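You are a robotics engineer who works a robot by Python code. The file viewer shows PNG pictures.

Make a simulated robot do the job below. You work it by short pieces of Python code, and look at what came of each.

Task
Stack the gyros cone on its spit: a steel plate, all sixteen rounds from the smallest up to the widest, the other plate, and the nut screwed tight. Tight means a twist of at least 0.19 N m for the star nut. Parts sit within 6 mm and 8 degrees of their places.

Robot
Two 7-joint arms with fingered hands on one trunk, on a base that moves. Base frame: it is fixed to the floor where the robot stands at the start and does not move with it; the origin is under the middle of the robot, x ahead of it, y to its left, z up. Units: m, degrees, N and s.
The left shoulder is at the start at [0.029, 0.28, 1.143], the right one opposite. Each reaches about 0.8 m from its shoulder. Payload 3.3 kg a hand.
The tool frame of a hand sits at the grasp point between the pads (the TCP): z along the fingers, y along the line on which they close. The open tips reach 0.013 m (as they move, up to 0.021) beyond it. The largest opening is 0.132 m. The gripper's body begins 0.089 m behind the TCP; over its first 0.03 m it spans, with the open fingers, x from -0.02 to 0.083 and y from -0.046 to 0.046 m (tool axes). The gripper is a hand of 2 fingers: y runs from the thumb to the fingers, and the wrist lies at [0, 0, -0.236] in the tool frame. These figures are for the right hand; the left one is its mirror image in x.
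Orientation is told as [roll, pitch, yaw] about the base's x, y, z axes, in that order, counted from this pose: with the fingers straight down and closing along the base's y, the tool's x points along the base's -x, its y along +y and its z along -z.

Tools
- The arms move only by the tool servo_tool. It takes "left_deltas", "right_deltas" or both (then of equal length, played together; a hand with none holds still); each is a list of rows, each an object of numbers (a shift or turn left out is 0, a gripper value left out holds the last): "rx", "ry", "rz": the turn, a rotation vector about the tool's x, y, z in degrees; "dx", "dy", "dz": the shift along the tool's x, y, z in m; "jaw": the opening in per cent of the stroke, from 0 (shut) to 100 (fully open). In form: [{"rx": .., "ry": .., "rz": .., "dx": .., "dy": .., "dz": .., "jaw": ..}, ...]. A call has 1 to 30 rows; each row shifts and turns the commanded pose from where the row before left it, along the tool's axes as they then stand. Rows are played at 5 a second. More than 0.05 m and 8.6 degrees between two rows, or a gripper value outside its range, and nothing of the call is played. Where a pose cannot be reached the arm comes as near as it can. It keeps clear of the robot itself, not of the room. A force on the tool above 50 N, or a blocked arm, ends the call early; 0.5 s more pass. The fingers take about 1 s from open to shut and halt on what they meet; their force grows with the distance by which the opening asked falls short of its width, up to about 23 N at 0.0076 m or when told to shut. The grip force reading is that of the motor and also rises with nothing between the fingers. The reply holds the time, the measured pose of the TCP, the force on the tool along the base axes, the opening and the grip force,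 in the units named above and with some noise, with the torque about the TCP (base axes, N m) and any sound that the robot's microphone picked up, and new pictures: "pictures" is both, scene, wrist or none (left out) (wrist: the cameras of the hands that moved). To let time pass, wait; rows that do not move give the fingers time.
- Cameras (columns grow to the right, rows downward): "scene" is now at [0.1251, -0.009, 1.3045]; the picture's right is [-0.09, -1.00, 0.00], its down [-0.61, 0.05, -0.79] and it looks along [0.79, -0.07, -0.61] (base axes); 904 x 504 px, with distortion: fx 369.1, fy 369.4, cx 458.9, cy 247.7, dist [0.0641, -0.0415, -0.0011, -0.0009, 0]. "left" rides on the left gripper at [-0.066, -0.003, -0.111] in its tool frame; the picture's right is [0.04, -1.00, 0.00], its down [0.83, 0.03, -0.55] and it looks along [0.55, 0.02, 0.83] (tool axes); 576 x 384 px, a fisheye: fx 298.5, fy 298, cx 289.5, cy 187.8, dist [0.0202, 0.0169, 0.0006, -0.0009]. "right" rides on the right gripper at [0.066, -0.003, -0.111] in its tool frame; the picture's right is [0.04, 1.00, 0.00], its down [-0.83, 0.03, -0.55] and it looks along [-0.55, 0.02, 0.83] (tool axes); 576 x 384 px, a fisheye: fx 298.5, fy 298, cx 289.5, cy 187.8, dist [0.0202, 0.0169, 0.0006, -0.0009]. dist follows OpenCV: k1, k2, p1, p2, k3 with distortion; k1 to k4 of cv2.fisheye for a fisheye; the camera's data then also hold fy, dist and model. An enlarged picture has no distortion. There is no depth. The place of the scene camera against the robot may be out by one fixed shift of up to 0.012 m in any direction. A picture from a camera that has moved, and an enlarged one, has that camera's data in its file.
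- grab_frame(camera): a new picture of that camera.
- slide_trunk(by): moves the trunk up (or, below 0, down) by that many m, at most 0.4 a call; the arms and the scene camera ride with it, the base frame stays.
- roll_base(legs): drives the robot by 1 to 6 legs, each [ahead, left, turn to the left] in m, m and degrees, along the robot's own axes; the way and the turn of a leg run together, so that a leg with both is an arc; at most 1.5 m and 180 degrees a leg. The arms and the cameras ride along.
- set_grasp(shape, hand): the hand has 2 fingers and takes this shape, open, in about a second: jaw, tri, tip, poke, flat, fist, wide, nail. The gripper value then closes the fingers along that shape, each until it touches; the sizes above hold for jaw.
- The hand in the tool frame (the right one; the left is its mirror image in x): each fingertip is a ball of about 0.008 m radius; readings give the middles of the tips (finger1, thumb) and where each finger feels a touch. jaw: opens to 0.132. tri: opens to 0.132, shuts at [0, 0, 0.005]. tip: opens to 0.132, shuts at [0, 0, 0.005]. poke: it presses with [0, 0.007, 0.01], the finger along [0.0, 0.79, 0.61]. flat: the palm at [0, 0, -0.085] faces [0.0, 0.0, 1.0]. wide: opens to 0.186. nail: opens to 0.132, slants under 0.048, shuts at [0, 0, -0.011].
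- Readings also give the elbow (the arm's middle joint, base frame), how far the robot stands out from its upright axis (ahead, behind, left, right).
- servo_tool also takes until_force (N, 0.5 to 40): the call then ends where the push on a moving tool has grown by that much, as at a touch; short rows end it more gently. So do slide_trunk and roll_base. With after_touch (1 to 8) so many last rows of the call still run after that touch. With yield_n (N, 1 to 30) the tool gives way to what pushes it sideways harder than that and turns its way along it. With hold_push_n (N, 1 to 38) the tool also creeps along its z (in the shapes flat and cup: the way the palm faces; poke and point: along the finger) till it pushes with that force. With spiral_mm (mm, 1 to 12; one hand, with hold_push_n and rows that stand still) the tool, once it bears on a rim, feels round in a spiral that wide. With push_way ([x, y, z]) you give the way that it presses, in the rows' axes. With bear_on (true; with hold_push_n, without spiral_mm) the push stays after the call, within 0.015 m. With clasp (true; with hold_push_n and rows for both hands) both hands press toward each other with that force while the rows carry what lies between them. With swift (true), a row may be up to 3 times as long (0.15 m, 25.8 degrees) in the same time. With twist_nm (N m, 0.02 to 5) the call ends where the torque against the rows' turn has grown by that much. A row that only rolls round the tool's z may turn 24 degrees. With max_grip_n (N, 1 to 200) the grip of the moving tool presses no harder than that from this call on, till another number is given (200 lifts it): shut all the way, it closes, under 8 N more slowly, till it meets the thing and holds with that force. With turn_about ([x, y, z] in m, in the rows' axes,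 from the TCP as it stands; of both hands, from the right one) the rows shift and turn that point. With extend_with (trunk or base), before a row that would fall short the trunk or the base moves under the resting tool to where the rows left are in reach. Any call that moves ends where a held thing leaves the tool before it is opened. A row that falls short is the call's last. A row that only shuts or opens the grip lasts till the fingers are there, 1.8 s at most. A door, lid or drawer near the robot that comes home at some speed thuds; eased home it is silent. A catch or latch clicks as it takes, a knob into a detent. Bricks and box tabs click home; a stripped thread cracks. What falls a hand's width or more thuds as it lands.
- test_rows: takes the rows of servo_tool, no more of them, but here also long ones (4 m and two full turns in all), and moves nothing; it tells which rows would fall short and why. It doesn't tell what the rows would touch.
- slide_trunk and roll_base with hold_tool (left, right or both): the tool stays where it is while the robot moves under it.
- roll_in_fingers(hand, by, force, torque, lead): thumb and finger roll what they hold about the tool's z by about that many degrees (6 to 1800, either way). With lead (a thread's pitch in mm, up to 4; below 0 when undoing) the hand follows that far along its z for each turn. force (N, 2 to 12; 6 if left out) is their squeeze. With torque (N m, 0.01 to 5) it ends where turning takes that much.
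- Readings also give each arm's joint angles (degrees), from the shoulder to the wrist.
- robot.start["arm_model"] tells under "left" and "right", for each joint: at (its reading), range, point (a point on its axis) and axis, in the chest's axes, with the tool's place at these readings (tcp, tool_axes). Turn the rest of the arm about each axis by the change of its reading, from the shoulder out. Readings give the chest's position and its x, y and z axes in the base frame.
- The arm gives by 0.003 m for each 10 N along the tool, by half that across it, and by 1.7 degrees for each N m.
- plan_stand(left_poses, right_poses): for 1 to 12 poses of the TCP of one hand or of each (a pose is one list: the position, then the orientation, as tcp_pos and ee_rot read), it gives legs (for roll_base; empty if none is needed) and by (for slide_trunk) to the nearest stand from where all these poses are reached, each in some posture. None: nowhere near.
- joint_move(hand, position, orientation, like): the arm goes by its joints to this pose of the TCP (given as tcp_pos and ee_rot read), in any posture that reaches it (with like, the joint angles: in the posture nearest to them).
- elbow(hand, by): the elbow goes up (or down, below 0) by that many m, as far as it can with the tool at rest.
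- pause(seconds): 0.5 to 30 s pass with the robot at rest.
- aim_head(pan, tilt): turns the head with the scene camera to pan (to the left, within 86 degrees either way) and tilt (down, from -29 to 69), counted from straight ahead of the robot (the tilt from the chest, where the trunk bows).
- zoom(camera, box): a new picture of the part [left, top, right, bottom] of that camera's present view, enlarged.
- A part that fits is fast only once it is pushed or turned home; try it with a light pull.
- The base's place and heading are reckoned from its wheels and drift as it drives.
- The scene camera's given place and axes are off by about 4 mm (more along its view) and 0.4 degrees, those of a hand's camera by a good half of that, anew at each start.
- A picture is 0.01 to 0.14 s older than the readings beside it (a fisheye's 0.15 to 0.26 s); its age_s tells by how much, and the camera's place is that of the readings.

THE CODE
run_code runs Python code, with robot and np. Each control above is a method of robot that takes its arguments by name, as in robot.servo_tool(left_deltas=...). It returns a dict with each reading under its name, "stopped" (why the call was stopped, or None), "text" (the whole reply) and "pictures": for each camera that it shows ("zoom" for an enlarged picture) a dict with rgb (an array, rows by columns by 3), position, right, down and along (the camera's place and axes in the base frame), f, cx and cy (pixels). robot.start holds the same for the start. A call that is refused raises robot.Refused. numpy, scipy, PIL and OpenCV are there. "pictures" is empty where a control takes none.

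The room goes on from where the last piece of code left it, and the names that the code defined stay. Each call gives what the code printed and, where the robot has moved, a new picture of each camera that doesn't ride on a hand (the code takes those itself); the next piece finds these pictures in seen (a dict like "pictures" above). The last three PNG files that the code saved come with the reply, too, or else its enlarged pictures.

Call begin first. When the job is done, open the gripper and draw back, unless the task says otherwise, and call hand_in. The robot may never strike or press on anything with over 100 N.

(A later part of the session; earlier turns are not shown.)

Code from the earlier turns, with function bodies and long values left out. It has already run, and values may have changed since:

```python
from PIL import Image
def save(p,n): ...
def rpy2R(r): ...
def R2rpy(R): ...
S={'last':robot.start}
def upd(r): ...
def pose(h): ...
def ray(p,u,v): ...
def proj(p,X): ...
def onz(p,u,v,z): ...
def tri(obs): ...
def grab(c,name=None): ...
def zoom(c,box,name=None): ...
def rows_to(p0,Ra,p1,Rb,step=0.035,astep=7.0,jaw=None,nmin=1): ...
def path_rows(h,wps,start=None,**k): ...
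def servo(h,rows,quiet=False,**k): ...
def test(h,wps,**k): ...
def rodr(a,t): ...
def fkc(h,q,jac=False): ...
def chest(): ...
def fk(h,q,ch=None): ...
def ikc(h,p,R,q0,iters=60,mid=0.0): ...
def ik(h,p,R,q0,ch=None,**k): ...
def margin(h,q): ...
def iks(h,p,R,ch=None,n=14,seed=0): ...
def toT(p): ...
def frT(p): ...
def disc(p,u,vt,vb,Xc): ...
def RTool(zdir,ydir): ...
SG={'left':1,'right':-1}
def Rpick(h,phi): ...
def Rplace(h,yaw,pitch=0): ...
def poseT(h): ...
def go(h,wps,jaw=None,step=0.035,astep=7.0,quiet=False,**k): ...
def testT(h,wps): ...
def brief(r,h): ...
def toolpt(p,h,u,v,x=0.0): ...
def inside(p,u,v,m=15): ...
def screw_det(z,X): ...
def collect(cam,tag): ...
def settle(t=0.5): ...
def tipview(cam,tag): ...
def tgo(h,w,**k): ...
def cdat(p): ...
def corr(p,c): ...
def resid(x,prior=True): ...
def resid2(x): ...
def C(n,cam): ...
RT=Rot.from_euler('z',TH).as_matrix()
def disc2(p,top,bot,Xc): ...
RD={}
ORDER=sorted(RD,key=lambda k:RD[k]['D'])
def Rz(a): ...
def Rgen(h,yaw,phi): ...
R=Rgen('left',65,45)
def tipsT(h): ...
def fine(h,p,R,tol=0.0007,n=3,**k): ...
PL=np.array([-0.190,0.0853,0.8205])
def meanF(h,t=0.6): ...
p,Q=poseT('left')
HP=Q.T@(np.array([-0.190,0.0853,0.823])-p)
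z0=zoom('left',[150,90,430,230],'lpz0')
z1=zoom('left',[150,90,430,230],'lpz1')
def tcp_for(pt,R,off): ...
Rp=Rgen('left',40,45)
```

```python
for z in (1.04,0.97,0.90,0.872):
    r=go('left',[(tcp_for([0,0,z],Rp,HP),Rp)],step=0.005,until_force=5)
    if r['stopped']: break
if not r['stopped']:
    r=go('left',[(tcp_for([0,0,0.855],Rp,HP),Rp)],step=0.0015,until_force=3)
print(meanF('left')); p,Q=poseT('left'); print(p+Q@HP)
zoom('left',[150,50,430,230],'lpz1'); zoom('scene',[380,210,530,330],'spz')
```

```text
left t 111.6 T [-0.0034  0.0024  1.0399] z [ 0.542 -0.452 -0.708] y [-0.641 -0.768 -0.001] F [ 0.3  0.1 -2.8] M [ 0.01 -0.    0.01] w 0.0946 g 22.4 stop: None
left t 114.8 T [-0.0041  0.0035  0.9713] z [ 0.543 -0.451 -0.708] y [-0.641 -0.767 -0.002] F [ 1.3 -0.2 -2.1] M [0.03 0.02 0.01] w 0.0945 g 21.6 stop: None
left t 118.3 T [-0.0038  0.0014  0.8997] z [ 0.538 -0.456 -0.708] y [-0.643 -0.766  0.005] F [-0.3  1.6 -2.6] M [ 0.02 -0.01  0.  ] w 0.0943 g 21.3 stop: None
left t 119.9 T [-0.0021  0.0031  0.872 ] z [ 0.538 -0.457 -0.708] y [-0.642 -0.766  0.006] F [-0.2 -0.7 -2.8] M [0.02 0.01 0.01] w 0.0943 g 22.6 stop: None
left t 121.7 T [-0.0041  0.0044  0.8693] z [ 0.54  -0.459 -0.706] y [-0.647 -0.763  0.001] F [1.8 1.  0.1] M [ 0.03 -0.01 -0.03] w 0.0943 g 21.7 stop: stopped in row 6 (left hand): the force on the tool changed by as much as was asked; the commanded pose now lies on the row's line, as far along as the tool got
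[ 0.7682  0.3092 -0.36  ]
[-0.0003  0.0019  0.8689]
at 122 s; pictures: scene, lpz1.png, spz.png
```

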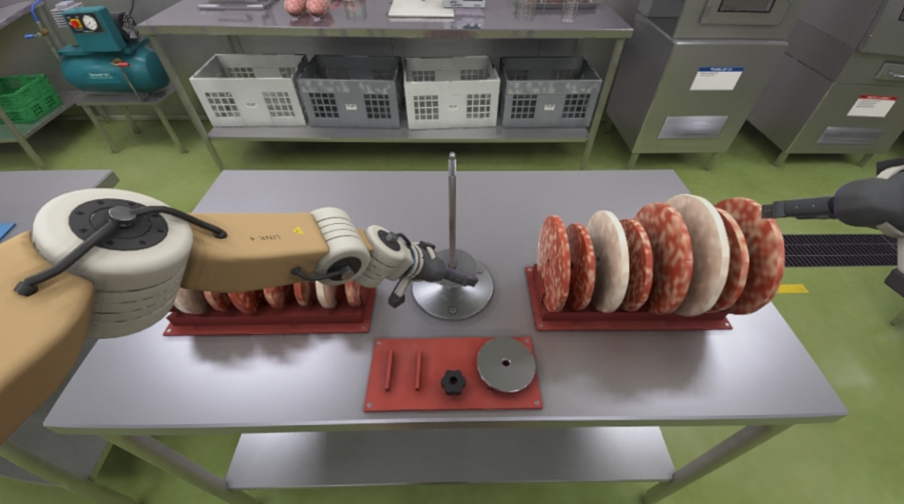

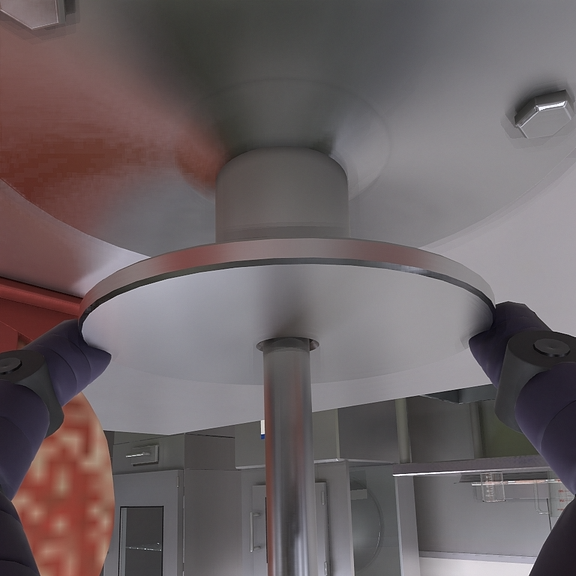

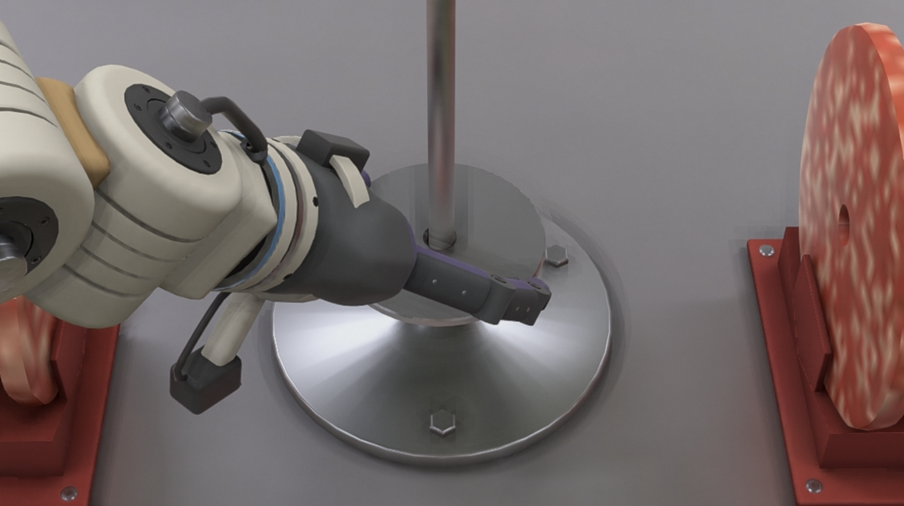

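```python
r=go('left',[(p-[0,0,0.005],None)],step=0.001,until_force=5); print(meanF('left')); p2,Q=poseT('left'); print(p2+Q@HP)
if r['stopped']:
    go('left',[(p2+[0,0,0.001],None)])
    servo('left',[{'jaw':74},{'jaw':80},{'jaw':88},{'jaw':95},{'jaw':95}])
    p2,Q=poseT('left')
    tgo('left',[(p2-0.08*Q[:,2],None),([-0.15,0.16,1.0],Rgen('left',20,45))],step=0.02)
    zoom('scene',[380,210,530,330],'spz'); grab('left','lp')
```

```text
left t 123.8 T [-0.004   0.0044  0.8691] z [ 0.54  -0.459 -0.706] y [-0.647 -0.763  0.001] F [-0.2  0.4  1.1] M [-0.02 -0.01  0.  ] w 0.0943 g 21.3 stop: stopped in row 5 (left hand): the force on the tool changed by as much as was asked; the commanded pose now lies on the row's line, as far along as the tool got
[0.7024 0.7285 1.61  ]
[-0.0002  0.0018  0.8687]
left t 124.6 T [-0.0042  0.0044  0.8692] z [ 0.54  -0.459 -0.706] y [-0.647 -0.763  0.001] F [1.3 0.1 0.3] M [ 0.03 -0.03 -0.02] w 0.0942 g 21.7 stop: None
left t 126.8 T [-0.0046  0.0042  0.8693] z [ 0.54  -0.459 -0.706] y [-0.647 -0.763  0.001] F [-0.8 -0.4  0.8] M [ 0.03 -0.    0.02] w 0.1253 g 0.0 stop: None
left t 130.4 T [-0.1479  0.1585  0.9987] z [ 0.666 -0.245 -0.705] y [-0.346 -0.938  0.   ] F [-0.1  0.7 -0.4] M [-0.01 -0.02 -0.03] w 0.1253 g 0.1 stop: None
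at 130 s; pictures: scene, spz.png, lp.png
```

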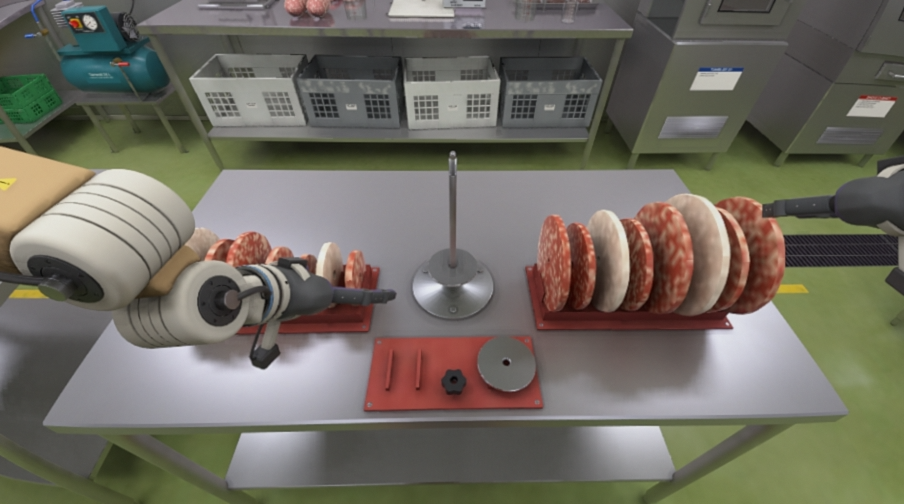

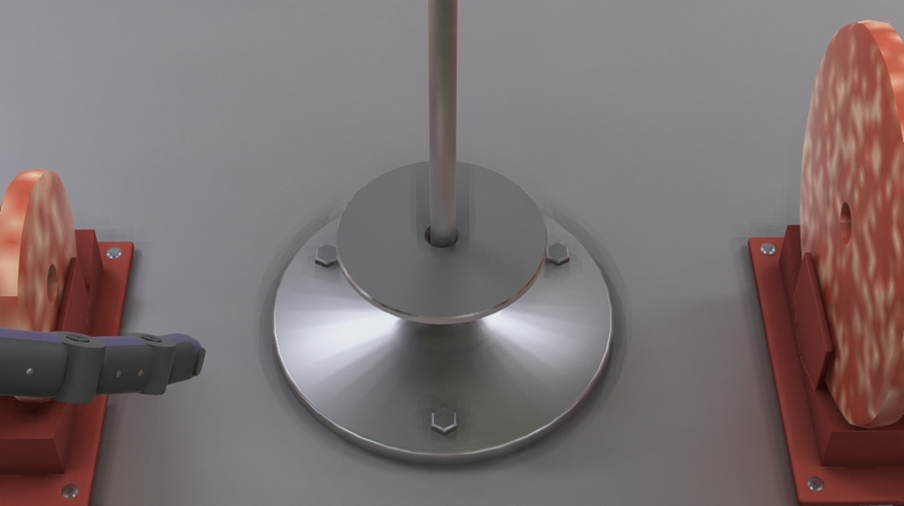

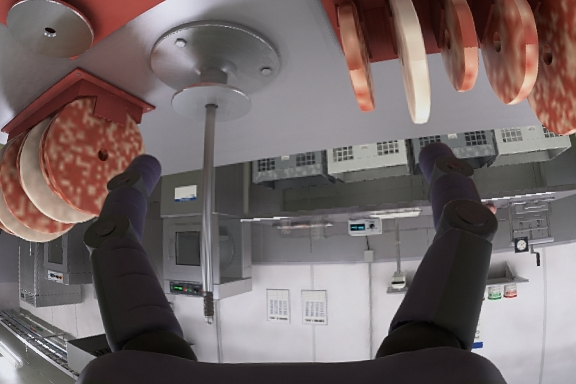

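```python
X,e=tri([(C('spz','scene'),441,236),(C('lp','left'),210.5,107)]); print(toT(X),e)
for k in RD:
    i=int(k[1])-1; RD[k]['y0']=(0.1845+0.0463*i)*(1 if k[0]=='L' else -1)
Ds=np.polyval(np.polyfit(range(16),[RD[k]['D'] for k in ORDER],1),range(16)); print(Ds)
for k,D in zip(ORDER,Ds): RD[k]['D']=float(D)
pf=np.polyfit([RD[k]['D'] for k in ORDER],[RD[k]['z'] for k in ORDER],1); print(pf)
for k in ORDER: RD[k]['z']=float(np.polyval(pf,RD[k]['D']))
def cen(k): return np.array([RD[k]['x'],RD[k]['y0'],RD[k]['z']])
k='L3'; phi=18; R=Rpick('left',phi); a=(RT.T@R)[:,2]
pre=cen(k)-a*(RD[k]['D']/2+0.045)
w=[([-0.16,0.26,0.96],Rpick('left',30)),(pre,R)]
print(pre,testT('left',w))
tgo('left',w,jaw=16); fine('left',pre,R); print(S['last']['left_joint angles'],toT(S['last']['left_elbow']))
grab('left','lp'); zoom('left',[170,60,410,300],'lpz')
```

```text
[-0.0029  0.0009  0.8673] [0.000283526242728795, 0.00028352624272864055]
[0.0976 0.1056 0.1136 0.1217 0.1297 0.1377 0.1457 0.1537 0.1617 0.1697 0.1777 0.1857 0.1937 0.2017 0.2097 0.2177]
[0.5285 0.8105]
[-0.1186  0.2771  0.8911] left hand would fall short: row 1, 2 (row 1: joint 5 at its end (1 is at the shoulder); short by 0.035 m and 8.0 degrees; another posture of the arm reaches the last pose; with extend_with the robot looks for a place from which the rows are in reach)
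left fingertips at the last pose, as now bent (base frame): [[0.717, 0.142, 0.89], [0.655, 0.27, 0.89]]
Traceback (most recent call last):
  File "code35", line 14, in <module>
    tgo('left',w,jaw=16); fine('left',pre,R); print(S['last']['left_joint angles'],toT(S['last']['left_elbow']))
    ~~~^^^^^^^^^^^^^^^^^
  File "code21", line 4, in tgo
    if 'every row' not in t: raise RuntimeError(t)
                             ^^^^^^^^^^^^^^^^^^^^^
RuntimeError: left hand would fall short: row 1, 2 (row 1: joint 5 at its end (1 is at the shoulder); short by 0.035 m and 8.0 degrees; another posture of the arm reaches the last pose; with extend_with the robot looks for a place from which the rows are in reach)
left fingertips at the last pose, as now bent (base frame): [[0.717, 0.142, 0.89], [0.655, 0.27, 0.89]]
at 130 s; pictures: scene
```

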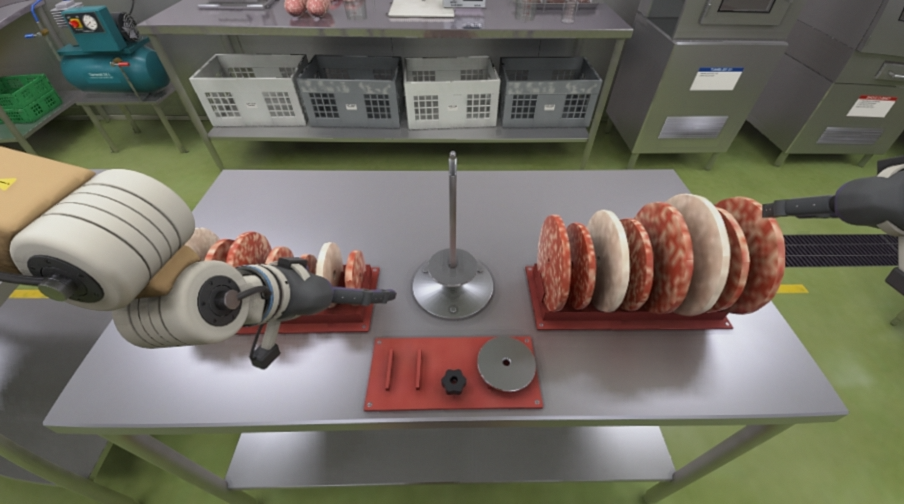

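```python
print(S['last']['left_joint angles'],toT(S['last']['left_elbow']))
def showiks(h,p,R,n=20):
    for q in iks(h,frT(p),R,n=n): print('   ',q.round(0),'m',margin(h,q).min().round(0),toT(fk(h,q)[2][3]).round(2))
p,Q=poseT('left'); showiks('left',p,RT@Q); print(); showiks('left',pre,R)
r=upd(robot.elbow(hand='left',by=-0.25)); print(r['left_joint angles'],toT(r['left_elbow']),r['stopped'])
print(testT('left',w))
```

```text
[105.3, 31.2, -118.0, 129.7, -51.7, -46.4, 69.0] [-0.3093  0.4147  1.316 ]
    [  93.   36. -101.  128.  -62.  -47.   64.] m 16.0 [-0.32  0.44  1.27]
    [  14.    4.  -27.  129.   30.  -95. -108.] m 15.0 [-0.48  0.3   0.98]

    [ -9.  17. -23. 107.  23. -24. -79.] m 37.0 [-0.59  0.37  0.98]
    [  8.  37. -58. 105.  49. -31. -63.] m 35.0 [-0.52  0.45  1.02]
[73.5, 35.2, -74.5, 128.5, -84.2, -50.0, 63.3] [-0.3219  0.432   1.1958] None
left hand would fall short: row 1 (row 1: joint 5 at its end (1 is at the shoulder); short by 0.041 m and 9.0 degrees; another posture of the arm reaches the last pose; with extend_with the robot looks for a place from which the rows are in reach)
left fingertips at the last pose, as now bent (base frame): [[0.717, 0.142, 0.891], [0.656, 0.27, 0.891]]
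at 132 s; pictures: scene
```

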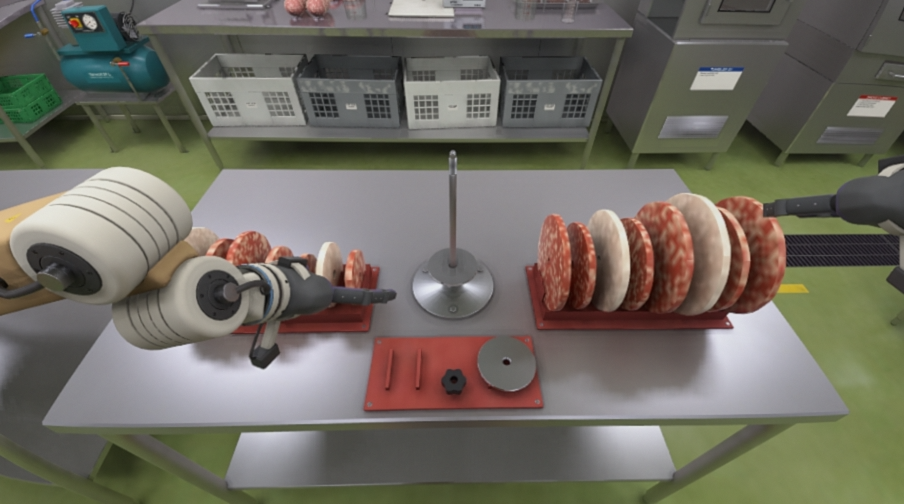

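```python
def simjm(h,p,R,like):
    q1,e,a=ik(h,frT(p),R,like); q0=np.array(S['last'][h+'_joint angles']); print(q1.round(0),e)
    for s in np.linspace(0,1,9):
        pp,RR_,pts=fk(h,q0+s*(q1-q0)); cam=pp+RR_@np.array([-SG[h]*0.075,0,-0.111])
        print('  ',toT(pp).round(3),'cam',toT(cam).round(3),'wr',toT(pts[5]).round(2))
    return q1
def jm(h,p,R,like):
    r=upd(robot.joint_move(hand=h,position=[float(x) for x in frT(p)],orientation=[float(x) for x in R2rpy(R)],like=[float(x) for x in like])); brief(r,h); print(r[h+'_joint angles']); return r
q1=simjm('left',[-0.15,0.32,1.04],Rpick('left',10),[-9,17,-23,125,23,-40,-79])
```

```text
[-16.  29. -15. 136.  24. -38. -78.] 1.2756197707080501e-08
   [-0.153  0.158  1.002] cam [-0.277  0.204  1.027] wr [-0.31  0.22  1.17]
   [-0.188  0.091  0.994] cam [-0.3    0.161  1.016] wr [-0.32  0.2   1.15]
   [-0.209  0.042  1.009] cam [-0.313  0.126  1.017] wr [-0.33  0.19  1.15]
   [-0.211  0.019  1.038] cam [-0.312  0.106  1.025] wr [-0.34  0.19  1.14]
   [-0.196  0.025  1.066] cam [-0.299  0.104  1.033] wr [-0.34  0.2   1.14]
   [-0.17   0.062  1.083] cam [-0.278  0.125  1.036] wr [-0.34  0.22  1.13]
   [-0.145  0.128  1.084] cam [-0.259  0.17   1.027] wr [-0.35  0.25  1.12]
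   [-0.135  0.216  1.067] cam [-0.254  0.237  1.009] wr [-0.36  0.28  1.1 ]
   [-0.15  0.32  1.04] cam [-0.272  0.32   0.985] wr [-0.38  0.32  1.08]
at 132 s; pictures: none, as the robot has not moved
```

```python
servo('left',[{'jaw':16}],quiet=True)
jm('left',[-0.15,0.32,1.04],Rpick('left',10),q1)
w=[(pre+[-0.02,0,0.05],R),(pre,R)]
tgo('left',w,jaw=16); fine('left',pre,R); print(S['last']['left_joint angles'],toT(S['last']['left_elbow']))
grab('left','lp'); zoom('left',[170,60,410,300],'lpz')
```

```text
left t 137.0 T [-0.1511  0.3198  1.0395] z [ 0.984 -0.007 -0.175] y [-0.007 -1.    -0.002] F [-0.4  1.1 -0.3] M [ 0.   -0.01 -0.02] w 0.0207 g 0.1 stop: None
[-3.1, 48.3, -42.9, 136.5, 52.7, -38.1, -76.9]
left t 138.6 T [-0.117   0.2761  0.891 ] z [ 0.952  0.008 -0.306] y [ 0.008 -1.    -0.002] F [-0.7  0.1 -0.5] M [0.04 0.02 0.  ] w 0.0207 g 0.0 stop: None
left t 140.1 T [-0.1176  0.2774  0.8928] z [ 0.949 -0.001 -0.314] y [-0.003 -1.    -0.005] F [-0.2  0.1 -0.8] M [-0.01  0.   -0.01] w 0.0207 g 0.0 stop: None
[2.6, 33.5, -49.6, 106.2, 43.7, -29.4, -66.7] [-0.5404  0.4353  1.0114]
at 140 s; pictures: scene, lp.png, lpz.png
```

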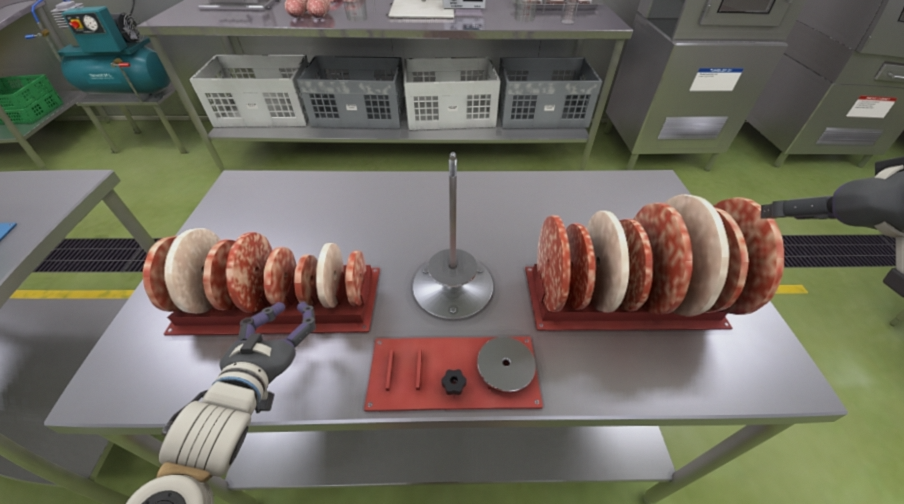

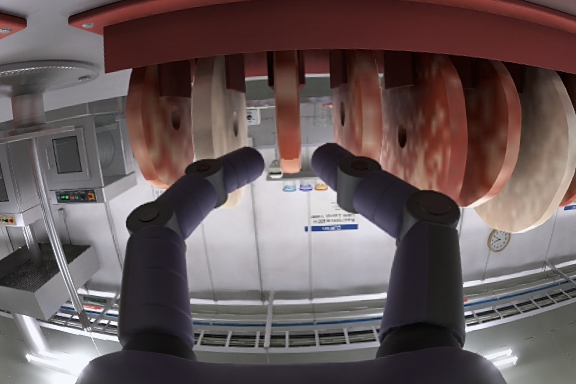

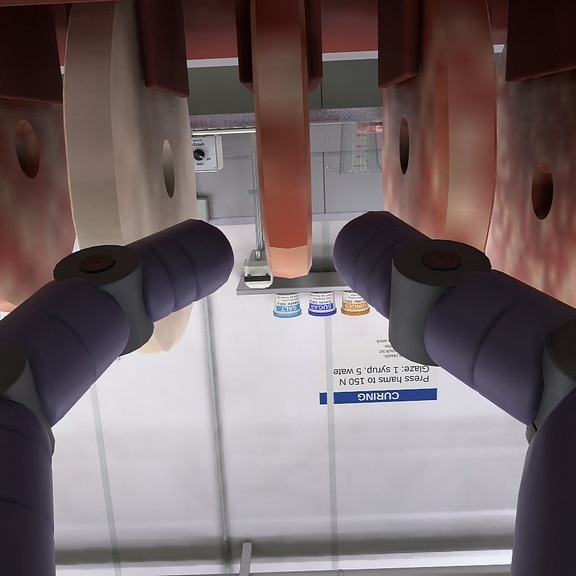

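```python
def oncyl(p,u,v,k):
    o,d=ray(p,u,v); o=toT(o); d=d@RT; c=cen(k); r=RD[k]['D']/2
    oo=(o-c)[[0,2]]; dd=d[[0,2]]; A=dd@dd;B=oo@dd;Cc=oo@oo-r*r; disc_=B*B-A*Cc
    t=(-B-np.sqrt(max(disc_,0)))/A; return o+t*d
a_=C('lpz','left')
for v,u1,u2 in ((50,251,306),(150,256,311),(230,266,312)): 
    A,B=oncyl(a_,u1,v,'L3'),oncyl(a_,u2,v,'L3'); print(A,B,B[1]-A[1],(A[1]+B[1])/2)
print('L2',oncyl(a_,64,120,'L2'),oncyl(a_,118,120,'L2'),'L4',oncyl(a_,447,120,'L4'),oncyl(a_,498,120,'L4'))
print(tipsT('left'))
X,e=tri([(a_,404,145),(C('zL3','scene'),519,266)]); print('L4 hole',toT(X),e,cen('L4'))
X,e=tri([(a_,542,191),(C('zL3','scene'),422,246)]); print('L5 hole',toT(X),e,cen('L5'))
print('hole dia',(172-116)/a_['f']*((frT(cen('L4'))-a_['position'])@a_['along']))
```

```text
[-0.0747  0.2691  0.8439] [-0.0749  0.2829  0.8446] 0.013794487461568083 0.27598665022079005
[-0.0778  0.2691  0.8682] [-0.0777  0.2832  0.8688] 0.014107056654836025 0.276136520963354
[-0.0693  0.27    0.8902] [-0.0689  0.2829  0.8908] 0.012822182302909324 0.2764583234776998
L2 [-0.0881  0.2242  0.8588] [-0.0882  0.2372  0.8594] L4 [-0.0857  0.316   0.8631] [-0.0858  0.3282  0.8636]
[[-0.1125  0.2577  0.8905]
 [-0.1125  0.296   0.8912]]
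L4 hole [-0.0282  0.3161  0.8708] [0.0011630808764146606, 0.001163080876414512] [-0.0294  0.3234  0.8706]
L5 hole [-0.0279  0.3625  0.8878] [0.0011044640097342762, 0.0011044640097342255] [-0.0294  0.3697  0.8875]
hole dia 0.018396701599025955
at 140 s; pictures: none, as the robot has not moved
```

```python
for k_ in RD:
    i=int(k_[1])-1; RD[k_]['y0']=(0.1845+0.046*i)*(1 if k_[0]=='L' else -1); RD[k_]['x']=-0.029
k='L3'; phi=15; R=Rpick('left',phi); a=(RT.T@R)[:,2]; rr=RD[k]['D']/2
r=servo('left',[{'jaw':13.5}]*2); print(r['left_fingertips'])
ym=np.mean([t[1] for t in r['left_fingertips']]); c=cen(k)+[0,ym,0]
fine('left',c-a*(rr+0.02),R)
r=go('left',[(c-a*(rr-0.018),R)],step=0.002,until_force=1.5)
p,Q=poseT('left'); print('ball inside rim by',rr-((c-p)@a-0.005),r.get('left_touch'),r['left_fingertips'])
zoom('left',[170,60,410,300],'lpz'); zoom('scene',[240,220,380,350],'spz')
```

```text
left t 141.0 T [-0.1176  0.2777  0.8928] z [ 0.949  0.001 -0.314] y [-0.001 -1.    -0.005] F [ 0.4 -1.  -0.1] M [ 0.02 -0.01 -0.01] w 0.0162 g 0.0 stop: None
[[0.0003, 0.0167, 0.0054], [0.0007, -0.017, 0.0052]]
left t 143.1 T [-0.0963  0.2777  0.8816] z [ 0.964 -0.002 -0.266] y [-0.002 -1.    -0.   ] F [1.  0.5 0.2] M [ 0.02  0.   -0.01] w 0.0176 g 0.1 stop: None
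left t 145.4 T [-0.0828  0.2768  0.8774] z [ 0.964 -0.002 -0.266] y [-0.002 -1.     0.   ] F [-0.1  1.   0.2] M [-0.04 -0.03  0.02] w 0.0192 g 0.1 stop: stopped in row 9 (left hand): the force on the tool changed by as much as was asked; the commanded pose now lies on the row's line, as far along as the tool got
ball inside rim by -0.002150265780235104 [[0.0, 0.0409, -0.0077], None] [[-0.0001, 0.0158, 0.0056], [-0.0002, -0.0174, 0.0059]]
at 145 s; pictures: scene, lpz.png, spz.png
```

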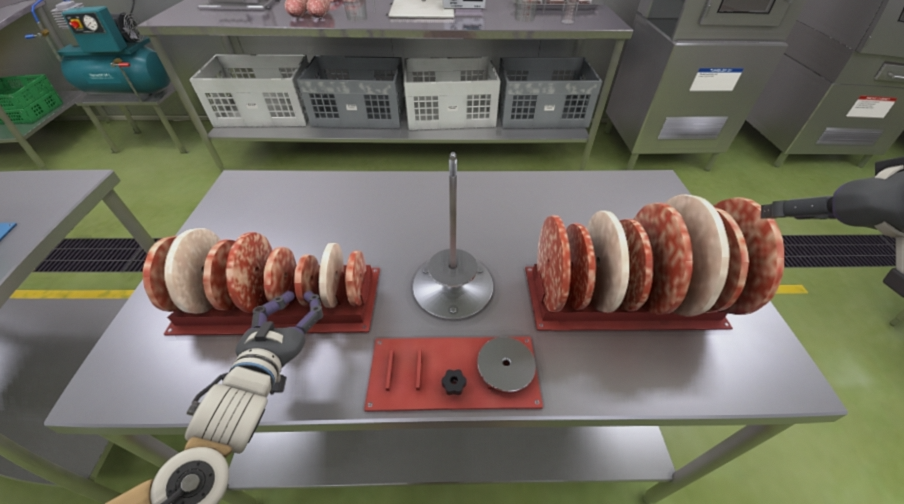

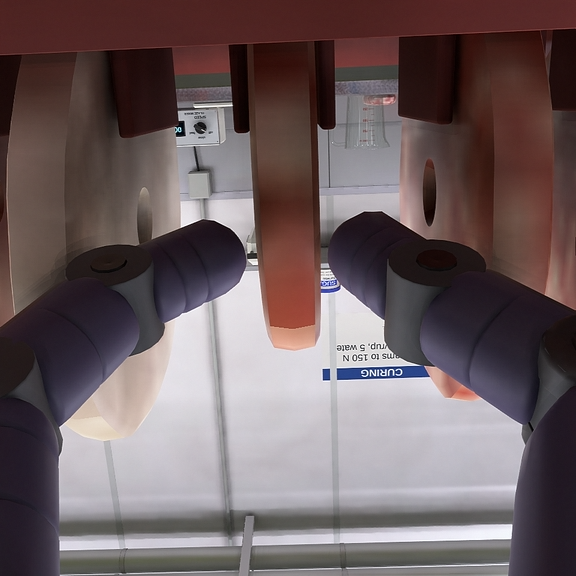

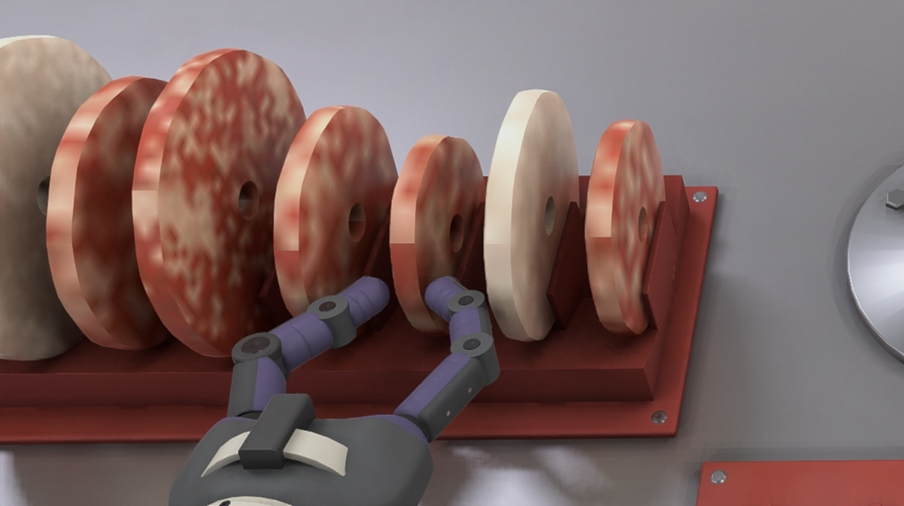

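```python
def ballmid(h): return tipsT(h).mean(0)
def depth(h,k):
    b=ballmid(h); c=cen(k); return RD[k]['D']/2-np.linalg.norm((b-c)[[0,2]])
BM=np.array([0,0,0.0053])
def ballpose(k,phi,ins,R,dy=0):
    f=np.radians(phi); a=np.array([np.cos(f),0,-np.sin(f)])
    return tcp_for(cen(k)+[0,dy,0]-a*(RD[k]['D']/2-ins),R,BM)
R=Rgen('left',9,15)
go('left',[(ballpose(k,15,-0.006,R),R)],step=0.003,astep=3,jaw=12.5)
fine('left',ballpose(k,15,-0.006,R),R); print(tipsT('left'))
r=go('left',[(ballpose(k,15,0.02,R),R)],step=0.002,until_force=2)
print('depth',depth('left',k),r.get('left_touch'),r['left_fingertips'],tipsT('left'))
zoom('left',[170,60,410,300],'lpz'); zoom('scene',[240,220,380,350],'spz')
```

```text
left t 146.4 T [-0.0873  0.2762  0.8781] z [ 0.956 -0.148 -0.254] y [-0.154 -0.988 -0.003] F [-0.8 -1.7  1.3] M [-0.02 -0.02  0.02] w 0.0172 g 0.0 stop: None
left t 147.8 T [-0.0858  0.2757  0.8783] z [ 0.952 -0.154 -0.264] y [-0.161 -0.987 -0.002] F [ 0.4 -1.3  1. ] M [0.02 0.   0.  ] w 0.0172 g 0.0 stop: None
[[-0.0834  0.258   0.8767]
 [-0.079   0.2917  0.8768]]
left t 149.9 T [-0.0747  0.2762  0.8745] z [ 0.955 -0.146 -0.257] y [-0.152 -0.988 -0.004] F [-0.4 -0.7  0.6] M [ 0.01 -0.02  0.04] w 0.0168 g 0.1 stop: stopped in row 8 (left hand): the force on the tool changed by as much as was asked; the commanded pose now lies on the row's line, as far along as the tool got
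depth 0.006377653543064271 [None, [0.001, -0.0398, -0.0177]] [[0.0004, 0.0165, 0.0054], [-0.0008, -0.0158, 0.0047]] [[-0.072   0.259   0.8734]
 [-0.068   0.2911  0.8726]]
at 150 s; pictures: scene, lpz.png, spz.png
```

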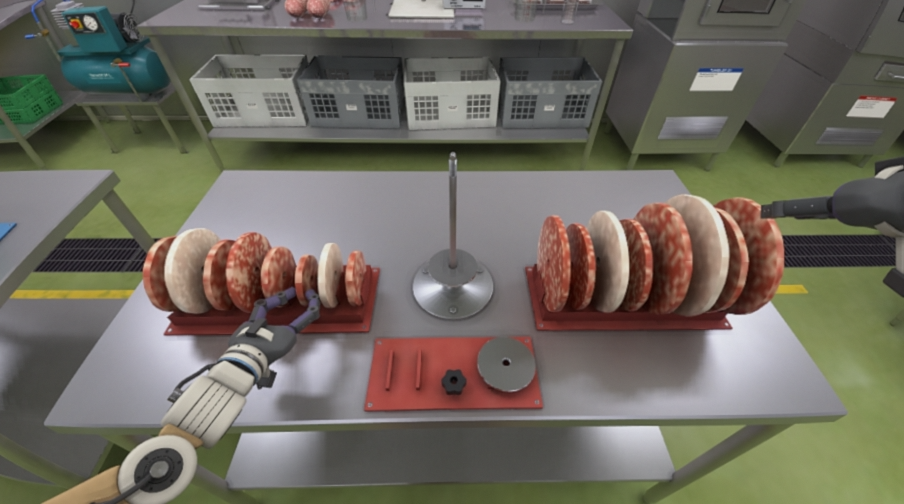

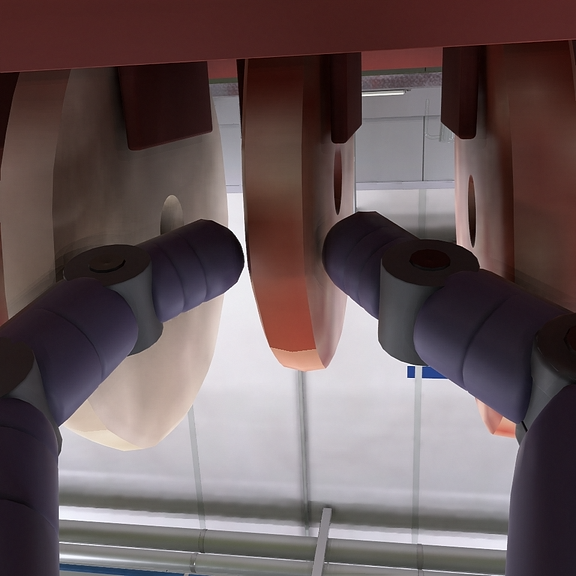

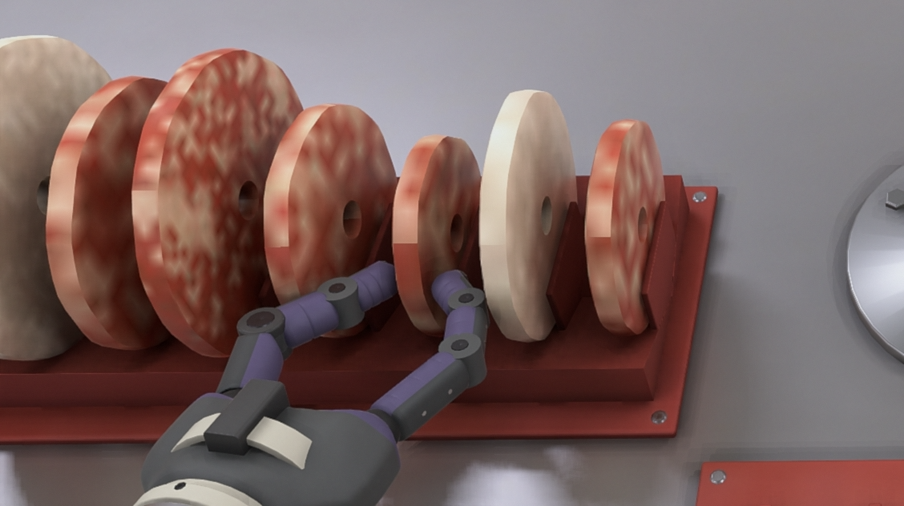

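```python
R=Rgen('left',5,15)
r=go('left',[(ballpose(k,15,0.007,R,-0.0005),R)],step=0.002,astep=2,jaw=10.5)
r=go('left',[(ballpose(k,15,0.012,R,-0.0005),R)],step=0.0015,until_force=2.5)
print('depth',depth('left',k),r.get('left_touch'),r['left_fingertips'])
r=servo('left',[{'jaw':6},{'jaw':0},{'jaw':0}]); print('depth',depth('left',k),r.get('left_touch'),r['left_fingertips'])
z0=zoom('scene',[240,220,380,350],'spz0')
p,Q=poseT('left'); go('left',[(p+[0,0,0.012],None)],step=0.003); print(meanF('left'),S['last'].get('left_touch'))
zoom('left',[170,60,410,300],'lpz'); zoom('scene',[240,220,380,350],'spz')
```

```text
left t 151.5 T [-0.0743  0.2786  0.8755] z [ 0.962 -0.09  -0.257] y [-0.092 -0.996  0.002] F [-0.8  0.  -0.7] M [ 0.01  0.02 -0.01] w 0.0139 g 2.0 stop: None
left t 152.8 T [-0.0724  0.2776  0.8743] z [ 0.963 -0.08  -0.259] y [-0.082 -0.997  0.001] F [-0.8 -0.2  0.9] M [0.02 0.   0.02] w 0.016 g 0.4 stop: stopped in row 4 (left hand): the force on the tool changed by as much as was asked; the commanded pose now lies on the row's line, as far along as the tool got
depth 0.0076013614401822804 [[0.0011, 0.0435, -0.0161], [0.0011, -0.0404, -0.0188]] [[0.0002, 0.0144, 0.0038], [0.0002, -0.0137, 0.004]]
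left t 153.8 T [-0.0724  0.277   0.8747] z [ 0.962 -0.08  -0.261] y [-0.082 -0.997  0.001] F [ 0.   0.1 -0.2] M [-0.03  0.01  0.  ] w 0.0127 g 23.1 stop: None
depth 0.007545731954655362 [[-0.0002, 0.0069, 0.0039], [0.0008, -0.0066, 0.0045]] [[-0.0002, 0.0122, 0.004], [0.0001, -0.0111, 0.004]]
left t 154.9 T [-0.0726  0.2765  0.8843] z [ 0.962 -0.08  -0.262] y [-0.082 -0.997  0.001] F [ 0.5 -0.4 -0.9] M [-0.02  0.05 -0.01] w 0.0127 g 23.0 stop: None
[-0.2123  0.1124 -0.78  ] [[-0.0001, 0.0068, 0.0031], [-0.0002, -0.0068, 0.0041]]
at 156 s; pictures: scene, spz0.png, lpz.png, spz.png
```

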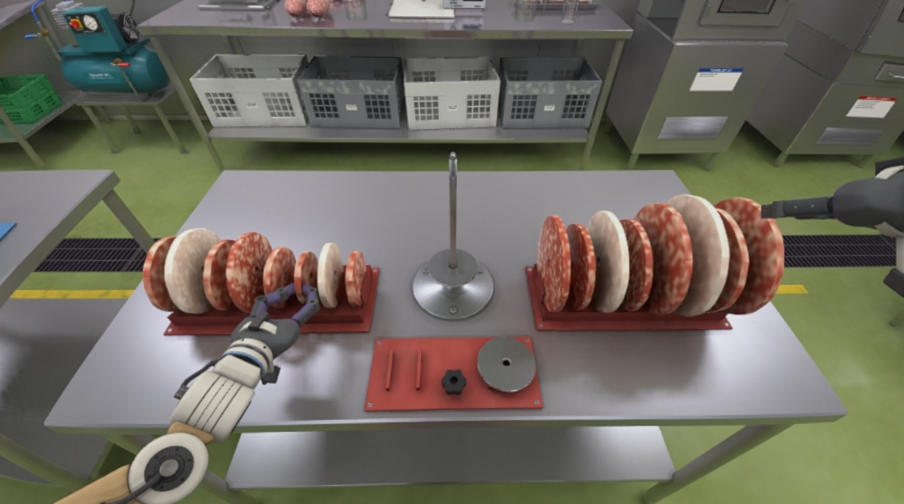

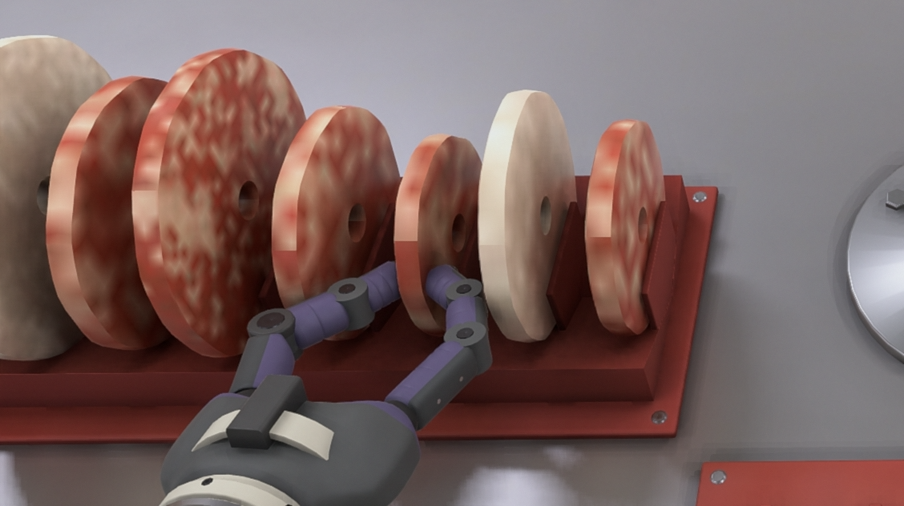

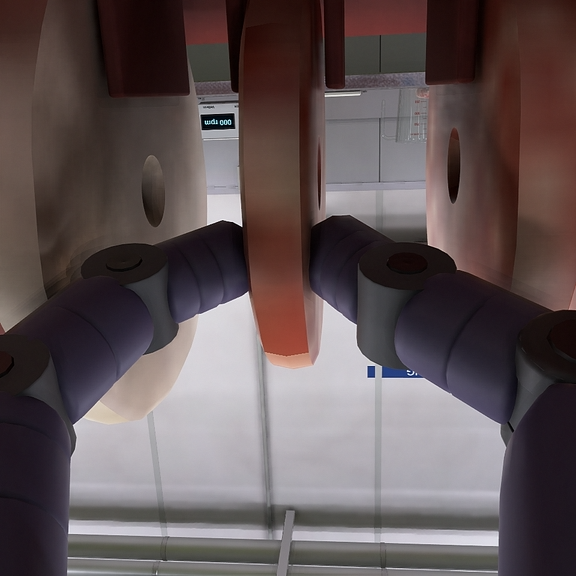

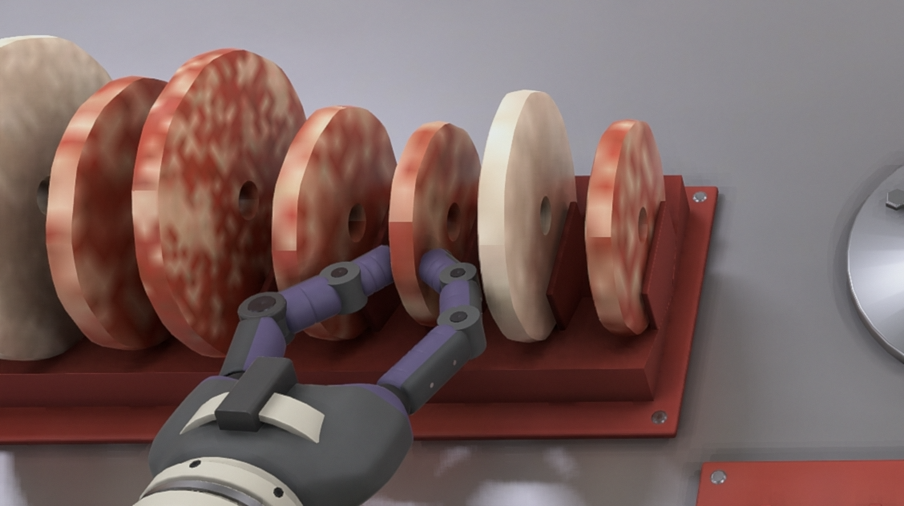

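```python
HO=Q.T@(cen(k)-p); print('centre in tool',HO)
Rp=Rplace('left',35)
p1,Q1=poseT('left')
w=[(p1+[0,0,0.05],None),(p1+[-0.02,0,0.13],None)]
tgo('left',w,step=0.012)
w=[([-0.10,0.16,1.15],Rp),(tcp_for([0,0,1.155],Rp,HO),Rp)]
tgo('left',w,step=0.02,astep=5); print(meanF('left'),S['last'].get('left_touch'),S['last']['left_joint angles'])
grab('left','lp'); zoom('left',[170,40,410,280],'lpz'); zoom('scene',[380,90,530,200],'spz')
```

```text
centre in tool [-0.0009 -0.003   0.0451]
left t 158.4 T [-0.0911  0.2769  1.0145] z [ 0.961 -0.081 -0.266] y [-0.084 -0.996  0.001] F [-0.6 -0.1 -1.5] M [0.03 0.05 0.  ] w 0.0127 g 23.3 stop: None
left t 164.4 T [-0.0367  0.0271  1.1588] z [ 0.817 -0.577  0.009] y [-0.009  0.002  1.   ] F [-0.2 -0.4 -1.3] M [0.03 0.01 0.01] w 0.0125 g 23.2 stop: None
[-0.1243 -0.0515 -0.87  ] [[-0.0001, 0.0075, 0.0033], [-0.0002, -0.0059, 0.0048]] [37.3, 18.1, -43.9, 108.5, -2.0, -35.2, 37.4]
at 165 s; pictures: scene, lp.png, lpz.png, spz.png
```

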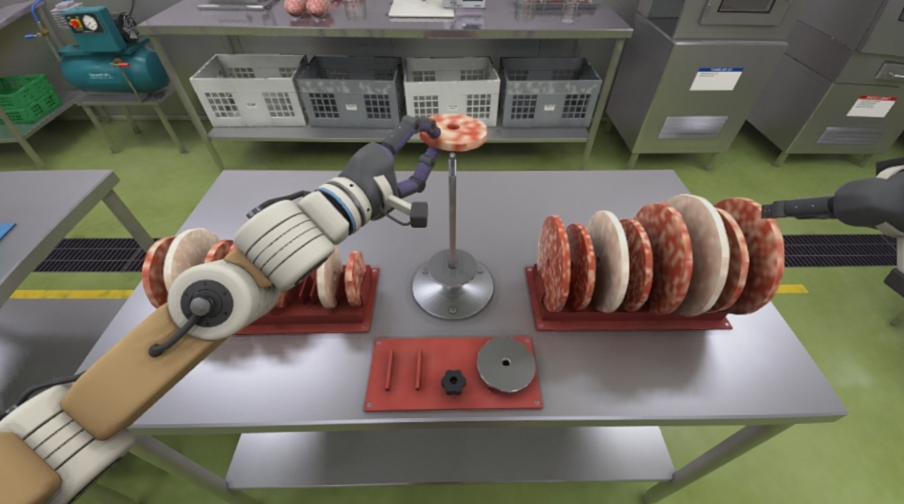

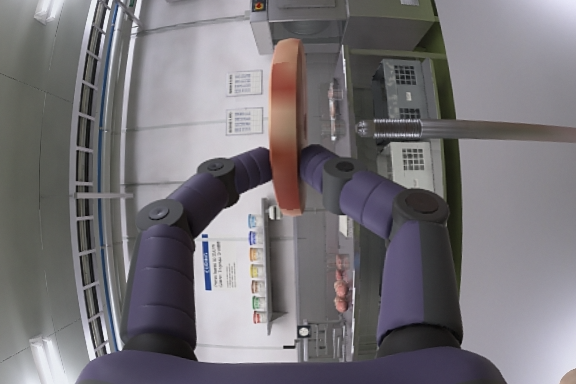

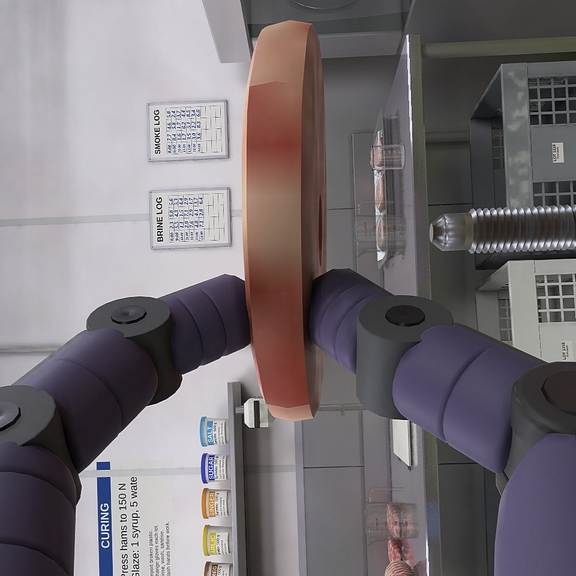

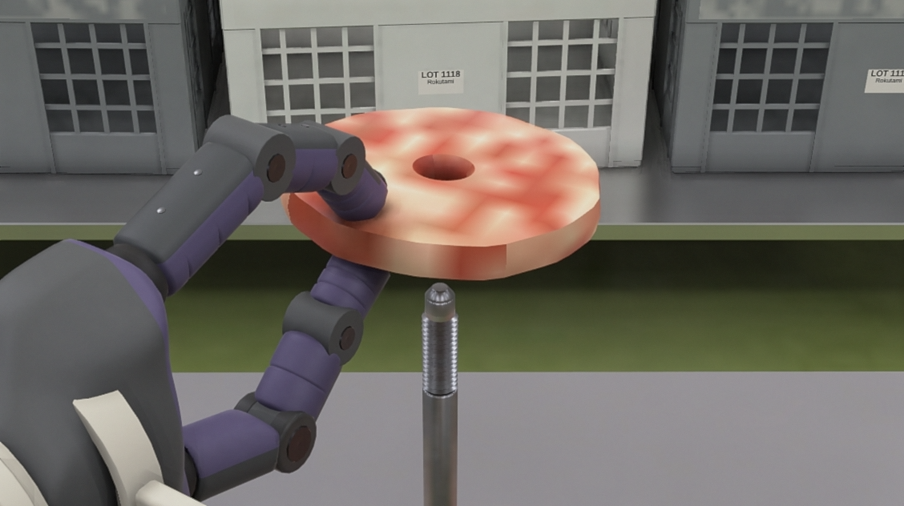

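```python
TK=0.013
def tri_off(obs):
    # obs: (pic,u,v,offset) : point+offset lies on ray
    A=np.zeros((3,3));b=np.zeros(3);rs=[]
    for p_,u,v,of in obs:
        o,d=ray(p_,u,v); o=o-np.array(of); M=np.eye(3)-np.outer(d,d); A+=M;b+=M@o; rs.append((o,M))
    X=np.linalg.solve(A,b); return X,[round(float(np.linalg.norm(M@(X-o))),4) for o,M in rs]
a_=C('lpz','left');b_=C('spz','scene')
X,e=tri_off([(b_,444,167,[0,0,TK/2]),(a_,322,237,[0,0,-TK/2])]); Xs,es=tri([(b_,440,288),(a_,430,231)])
print(toT(X),e,'tip',toT(Xs),es)
p,Q=poseT('left'); HO=Q.T@(toT(X)-np.r_[toT(Xs)[:2],0]-p); print(HO)
fine('left',tcp_for([0,0,1.135],Rp,HO),Rp)
r=go('left',[(tcp_for([0,0,1.095],Rp,HO),Rp)],step=0.004,until_force=2)
zoom('left',[170,40,410,280],'lpz')
if not r['stopped']:
    r=go('left',[(tcp_for([0,0,0.93],Rp,HO),Rp)],step=0.0056,until_force=3)
    print(r['left_joint angles'])
    zoom('left',[170,40,410,280],'lpz'); zoom('scene',[380,190,530,310],'spz')
```

```text
[-0.0024 -0.0004  1.1569] [0.0013, 0.0013] tip [-0.0035  0.0002  1.1221] [0.0005311960165286287, 0.0005311960165288247]
[ 0.0006 -0.0028  0.0472]
left t 167.0 T [-0.0388  0.0257  1.1379] z [ 0.817 -0.577 -0.   ] y [0.002 0.003 1.   ] F [-0.1  0.5 -0.2] M [0.04 0.03 0.02] w 0.0125 g 22.6 stop: None
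left t 169.0 T [-0.0384  0.0277  1.1177] z [ 0.821 -0.571  0.003] y [-0.006 -0.002  1.   ] F [ 1.5 -1.  -1.8] M [0.03 0.05 0.05] w 0.0118 g 23.1 stop: stopped in row 7 (left hand): the force on the tool changed by as much as was asked; the commanded pose now lies on the row's line, as far along as the tool got
at 169 s; pictures: scene, lpz.png
```

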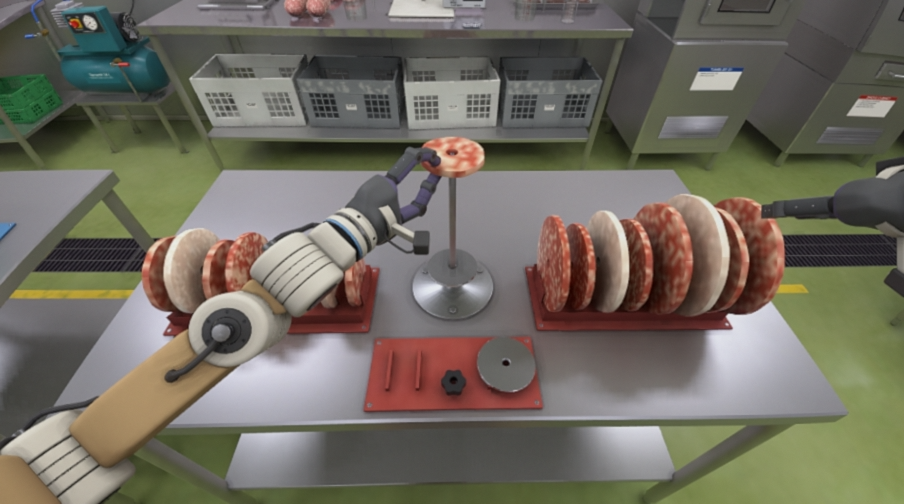

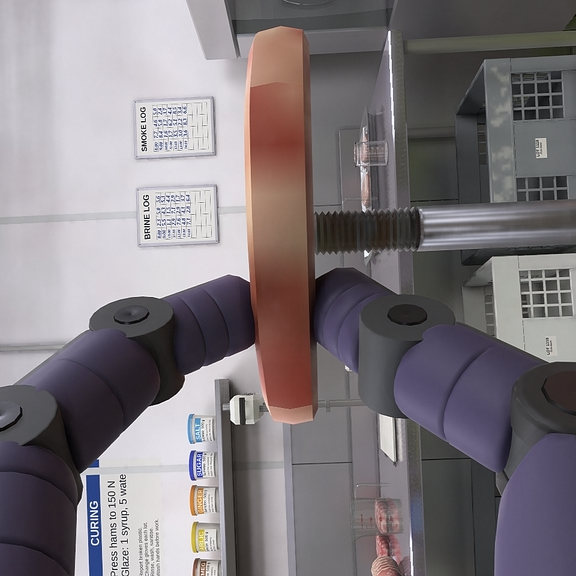

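```python
zoom('scene',[410,120,500,190],'spz0'); print(meanF('left'))
p,Q=poseT('left'); go('left',[(p+0.0025*Q[:,2],None)],step=0.002); print(meanF('left'))
zoom('scene',[410,120,500,190],'spz')
```

```text
[ 1.5081 -1.0191 -1.71  ]
left t 170.4 T [-0.038   0.025   1.1191] z [ 0.821 -0.571  0.005] y [-0.008 -0.003  1.   ] F [ 0.7  0.  -0.9] M [0.02 0.   0.03] w 0.0122 g 22.9 stop: None
[ 0.1472 -0.2254 -1.28  ]
at 171 s; pictures: scene, spz0.png, spz.png
```

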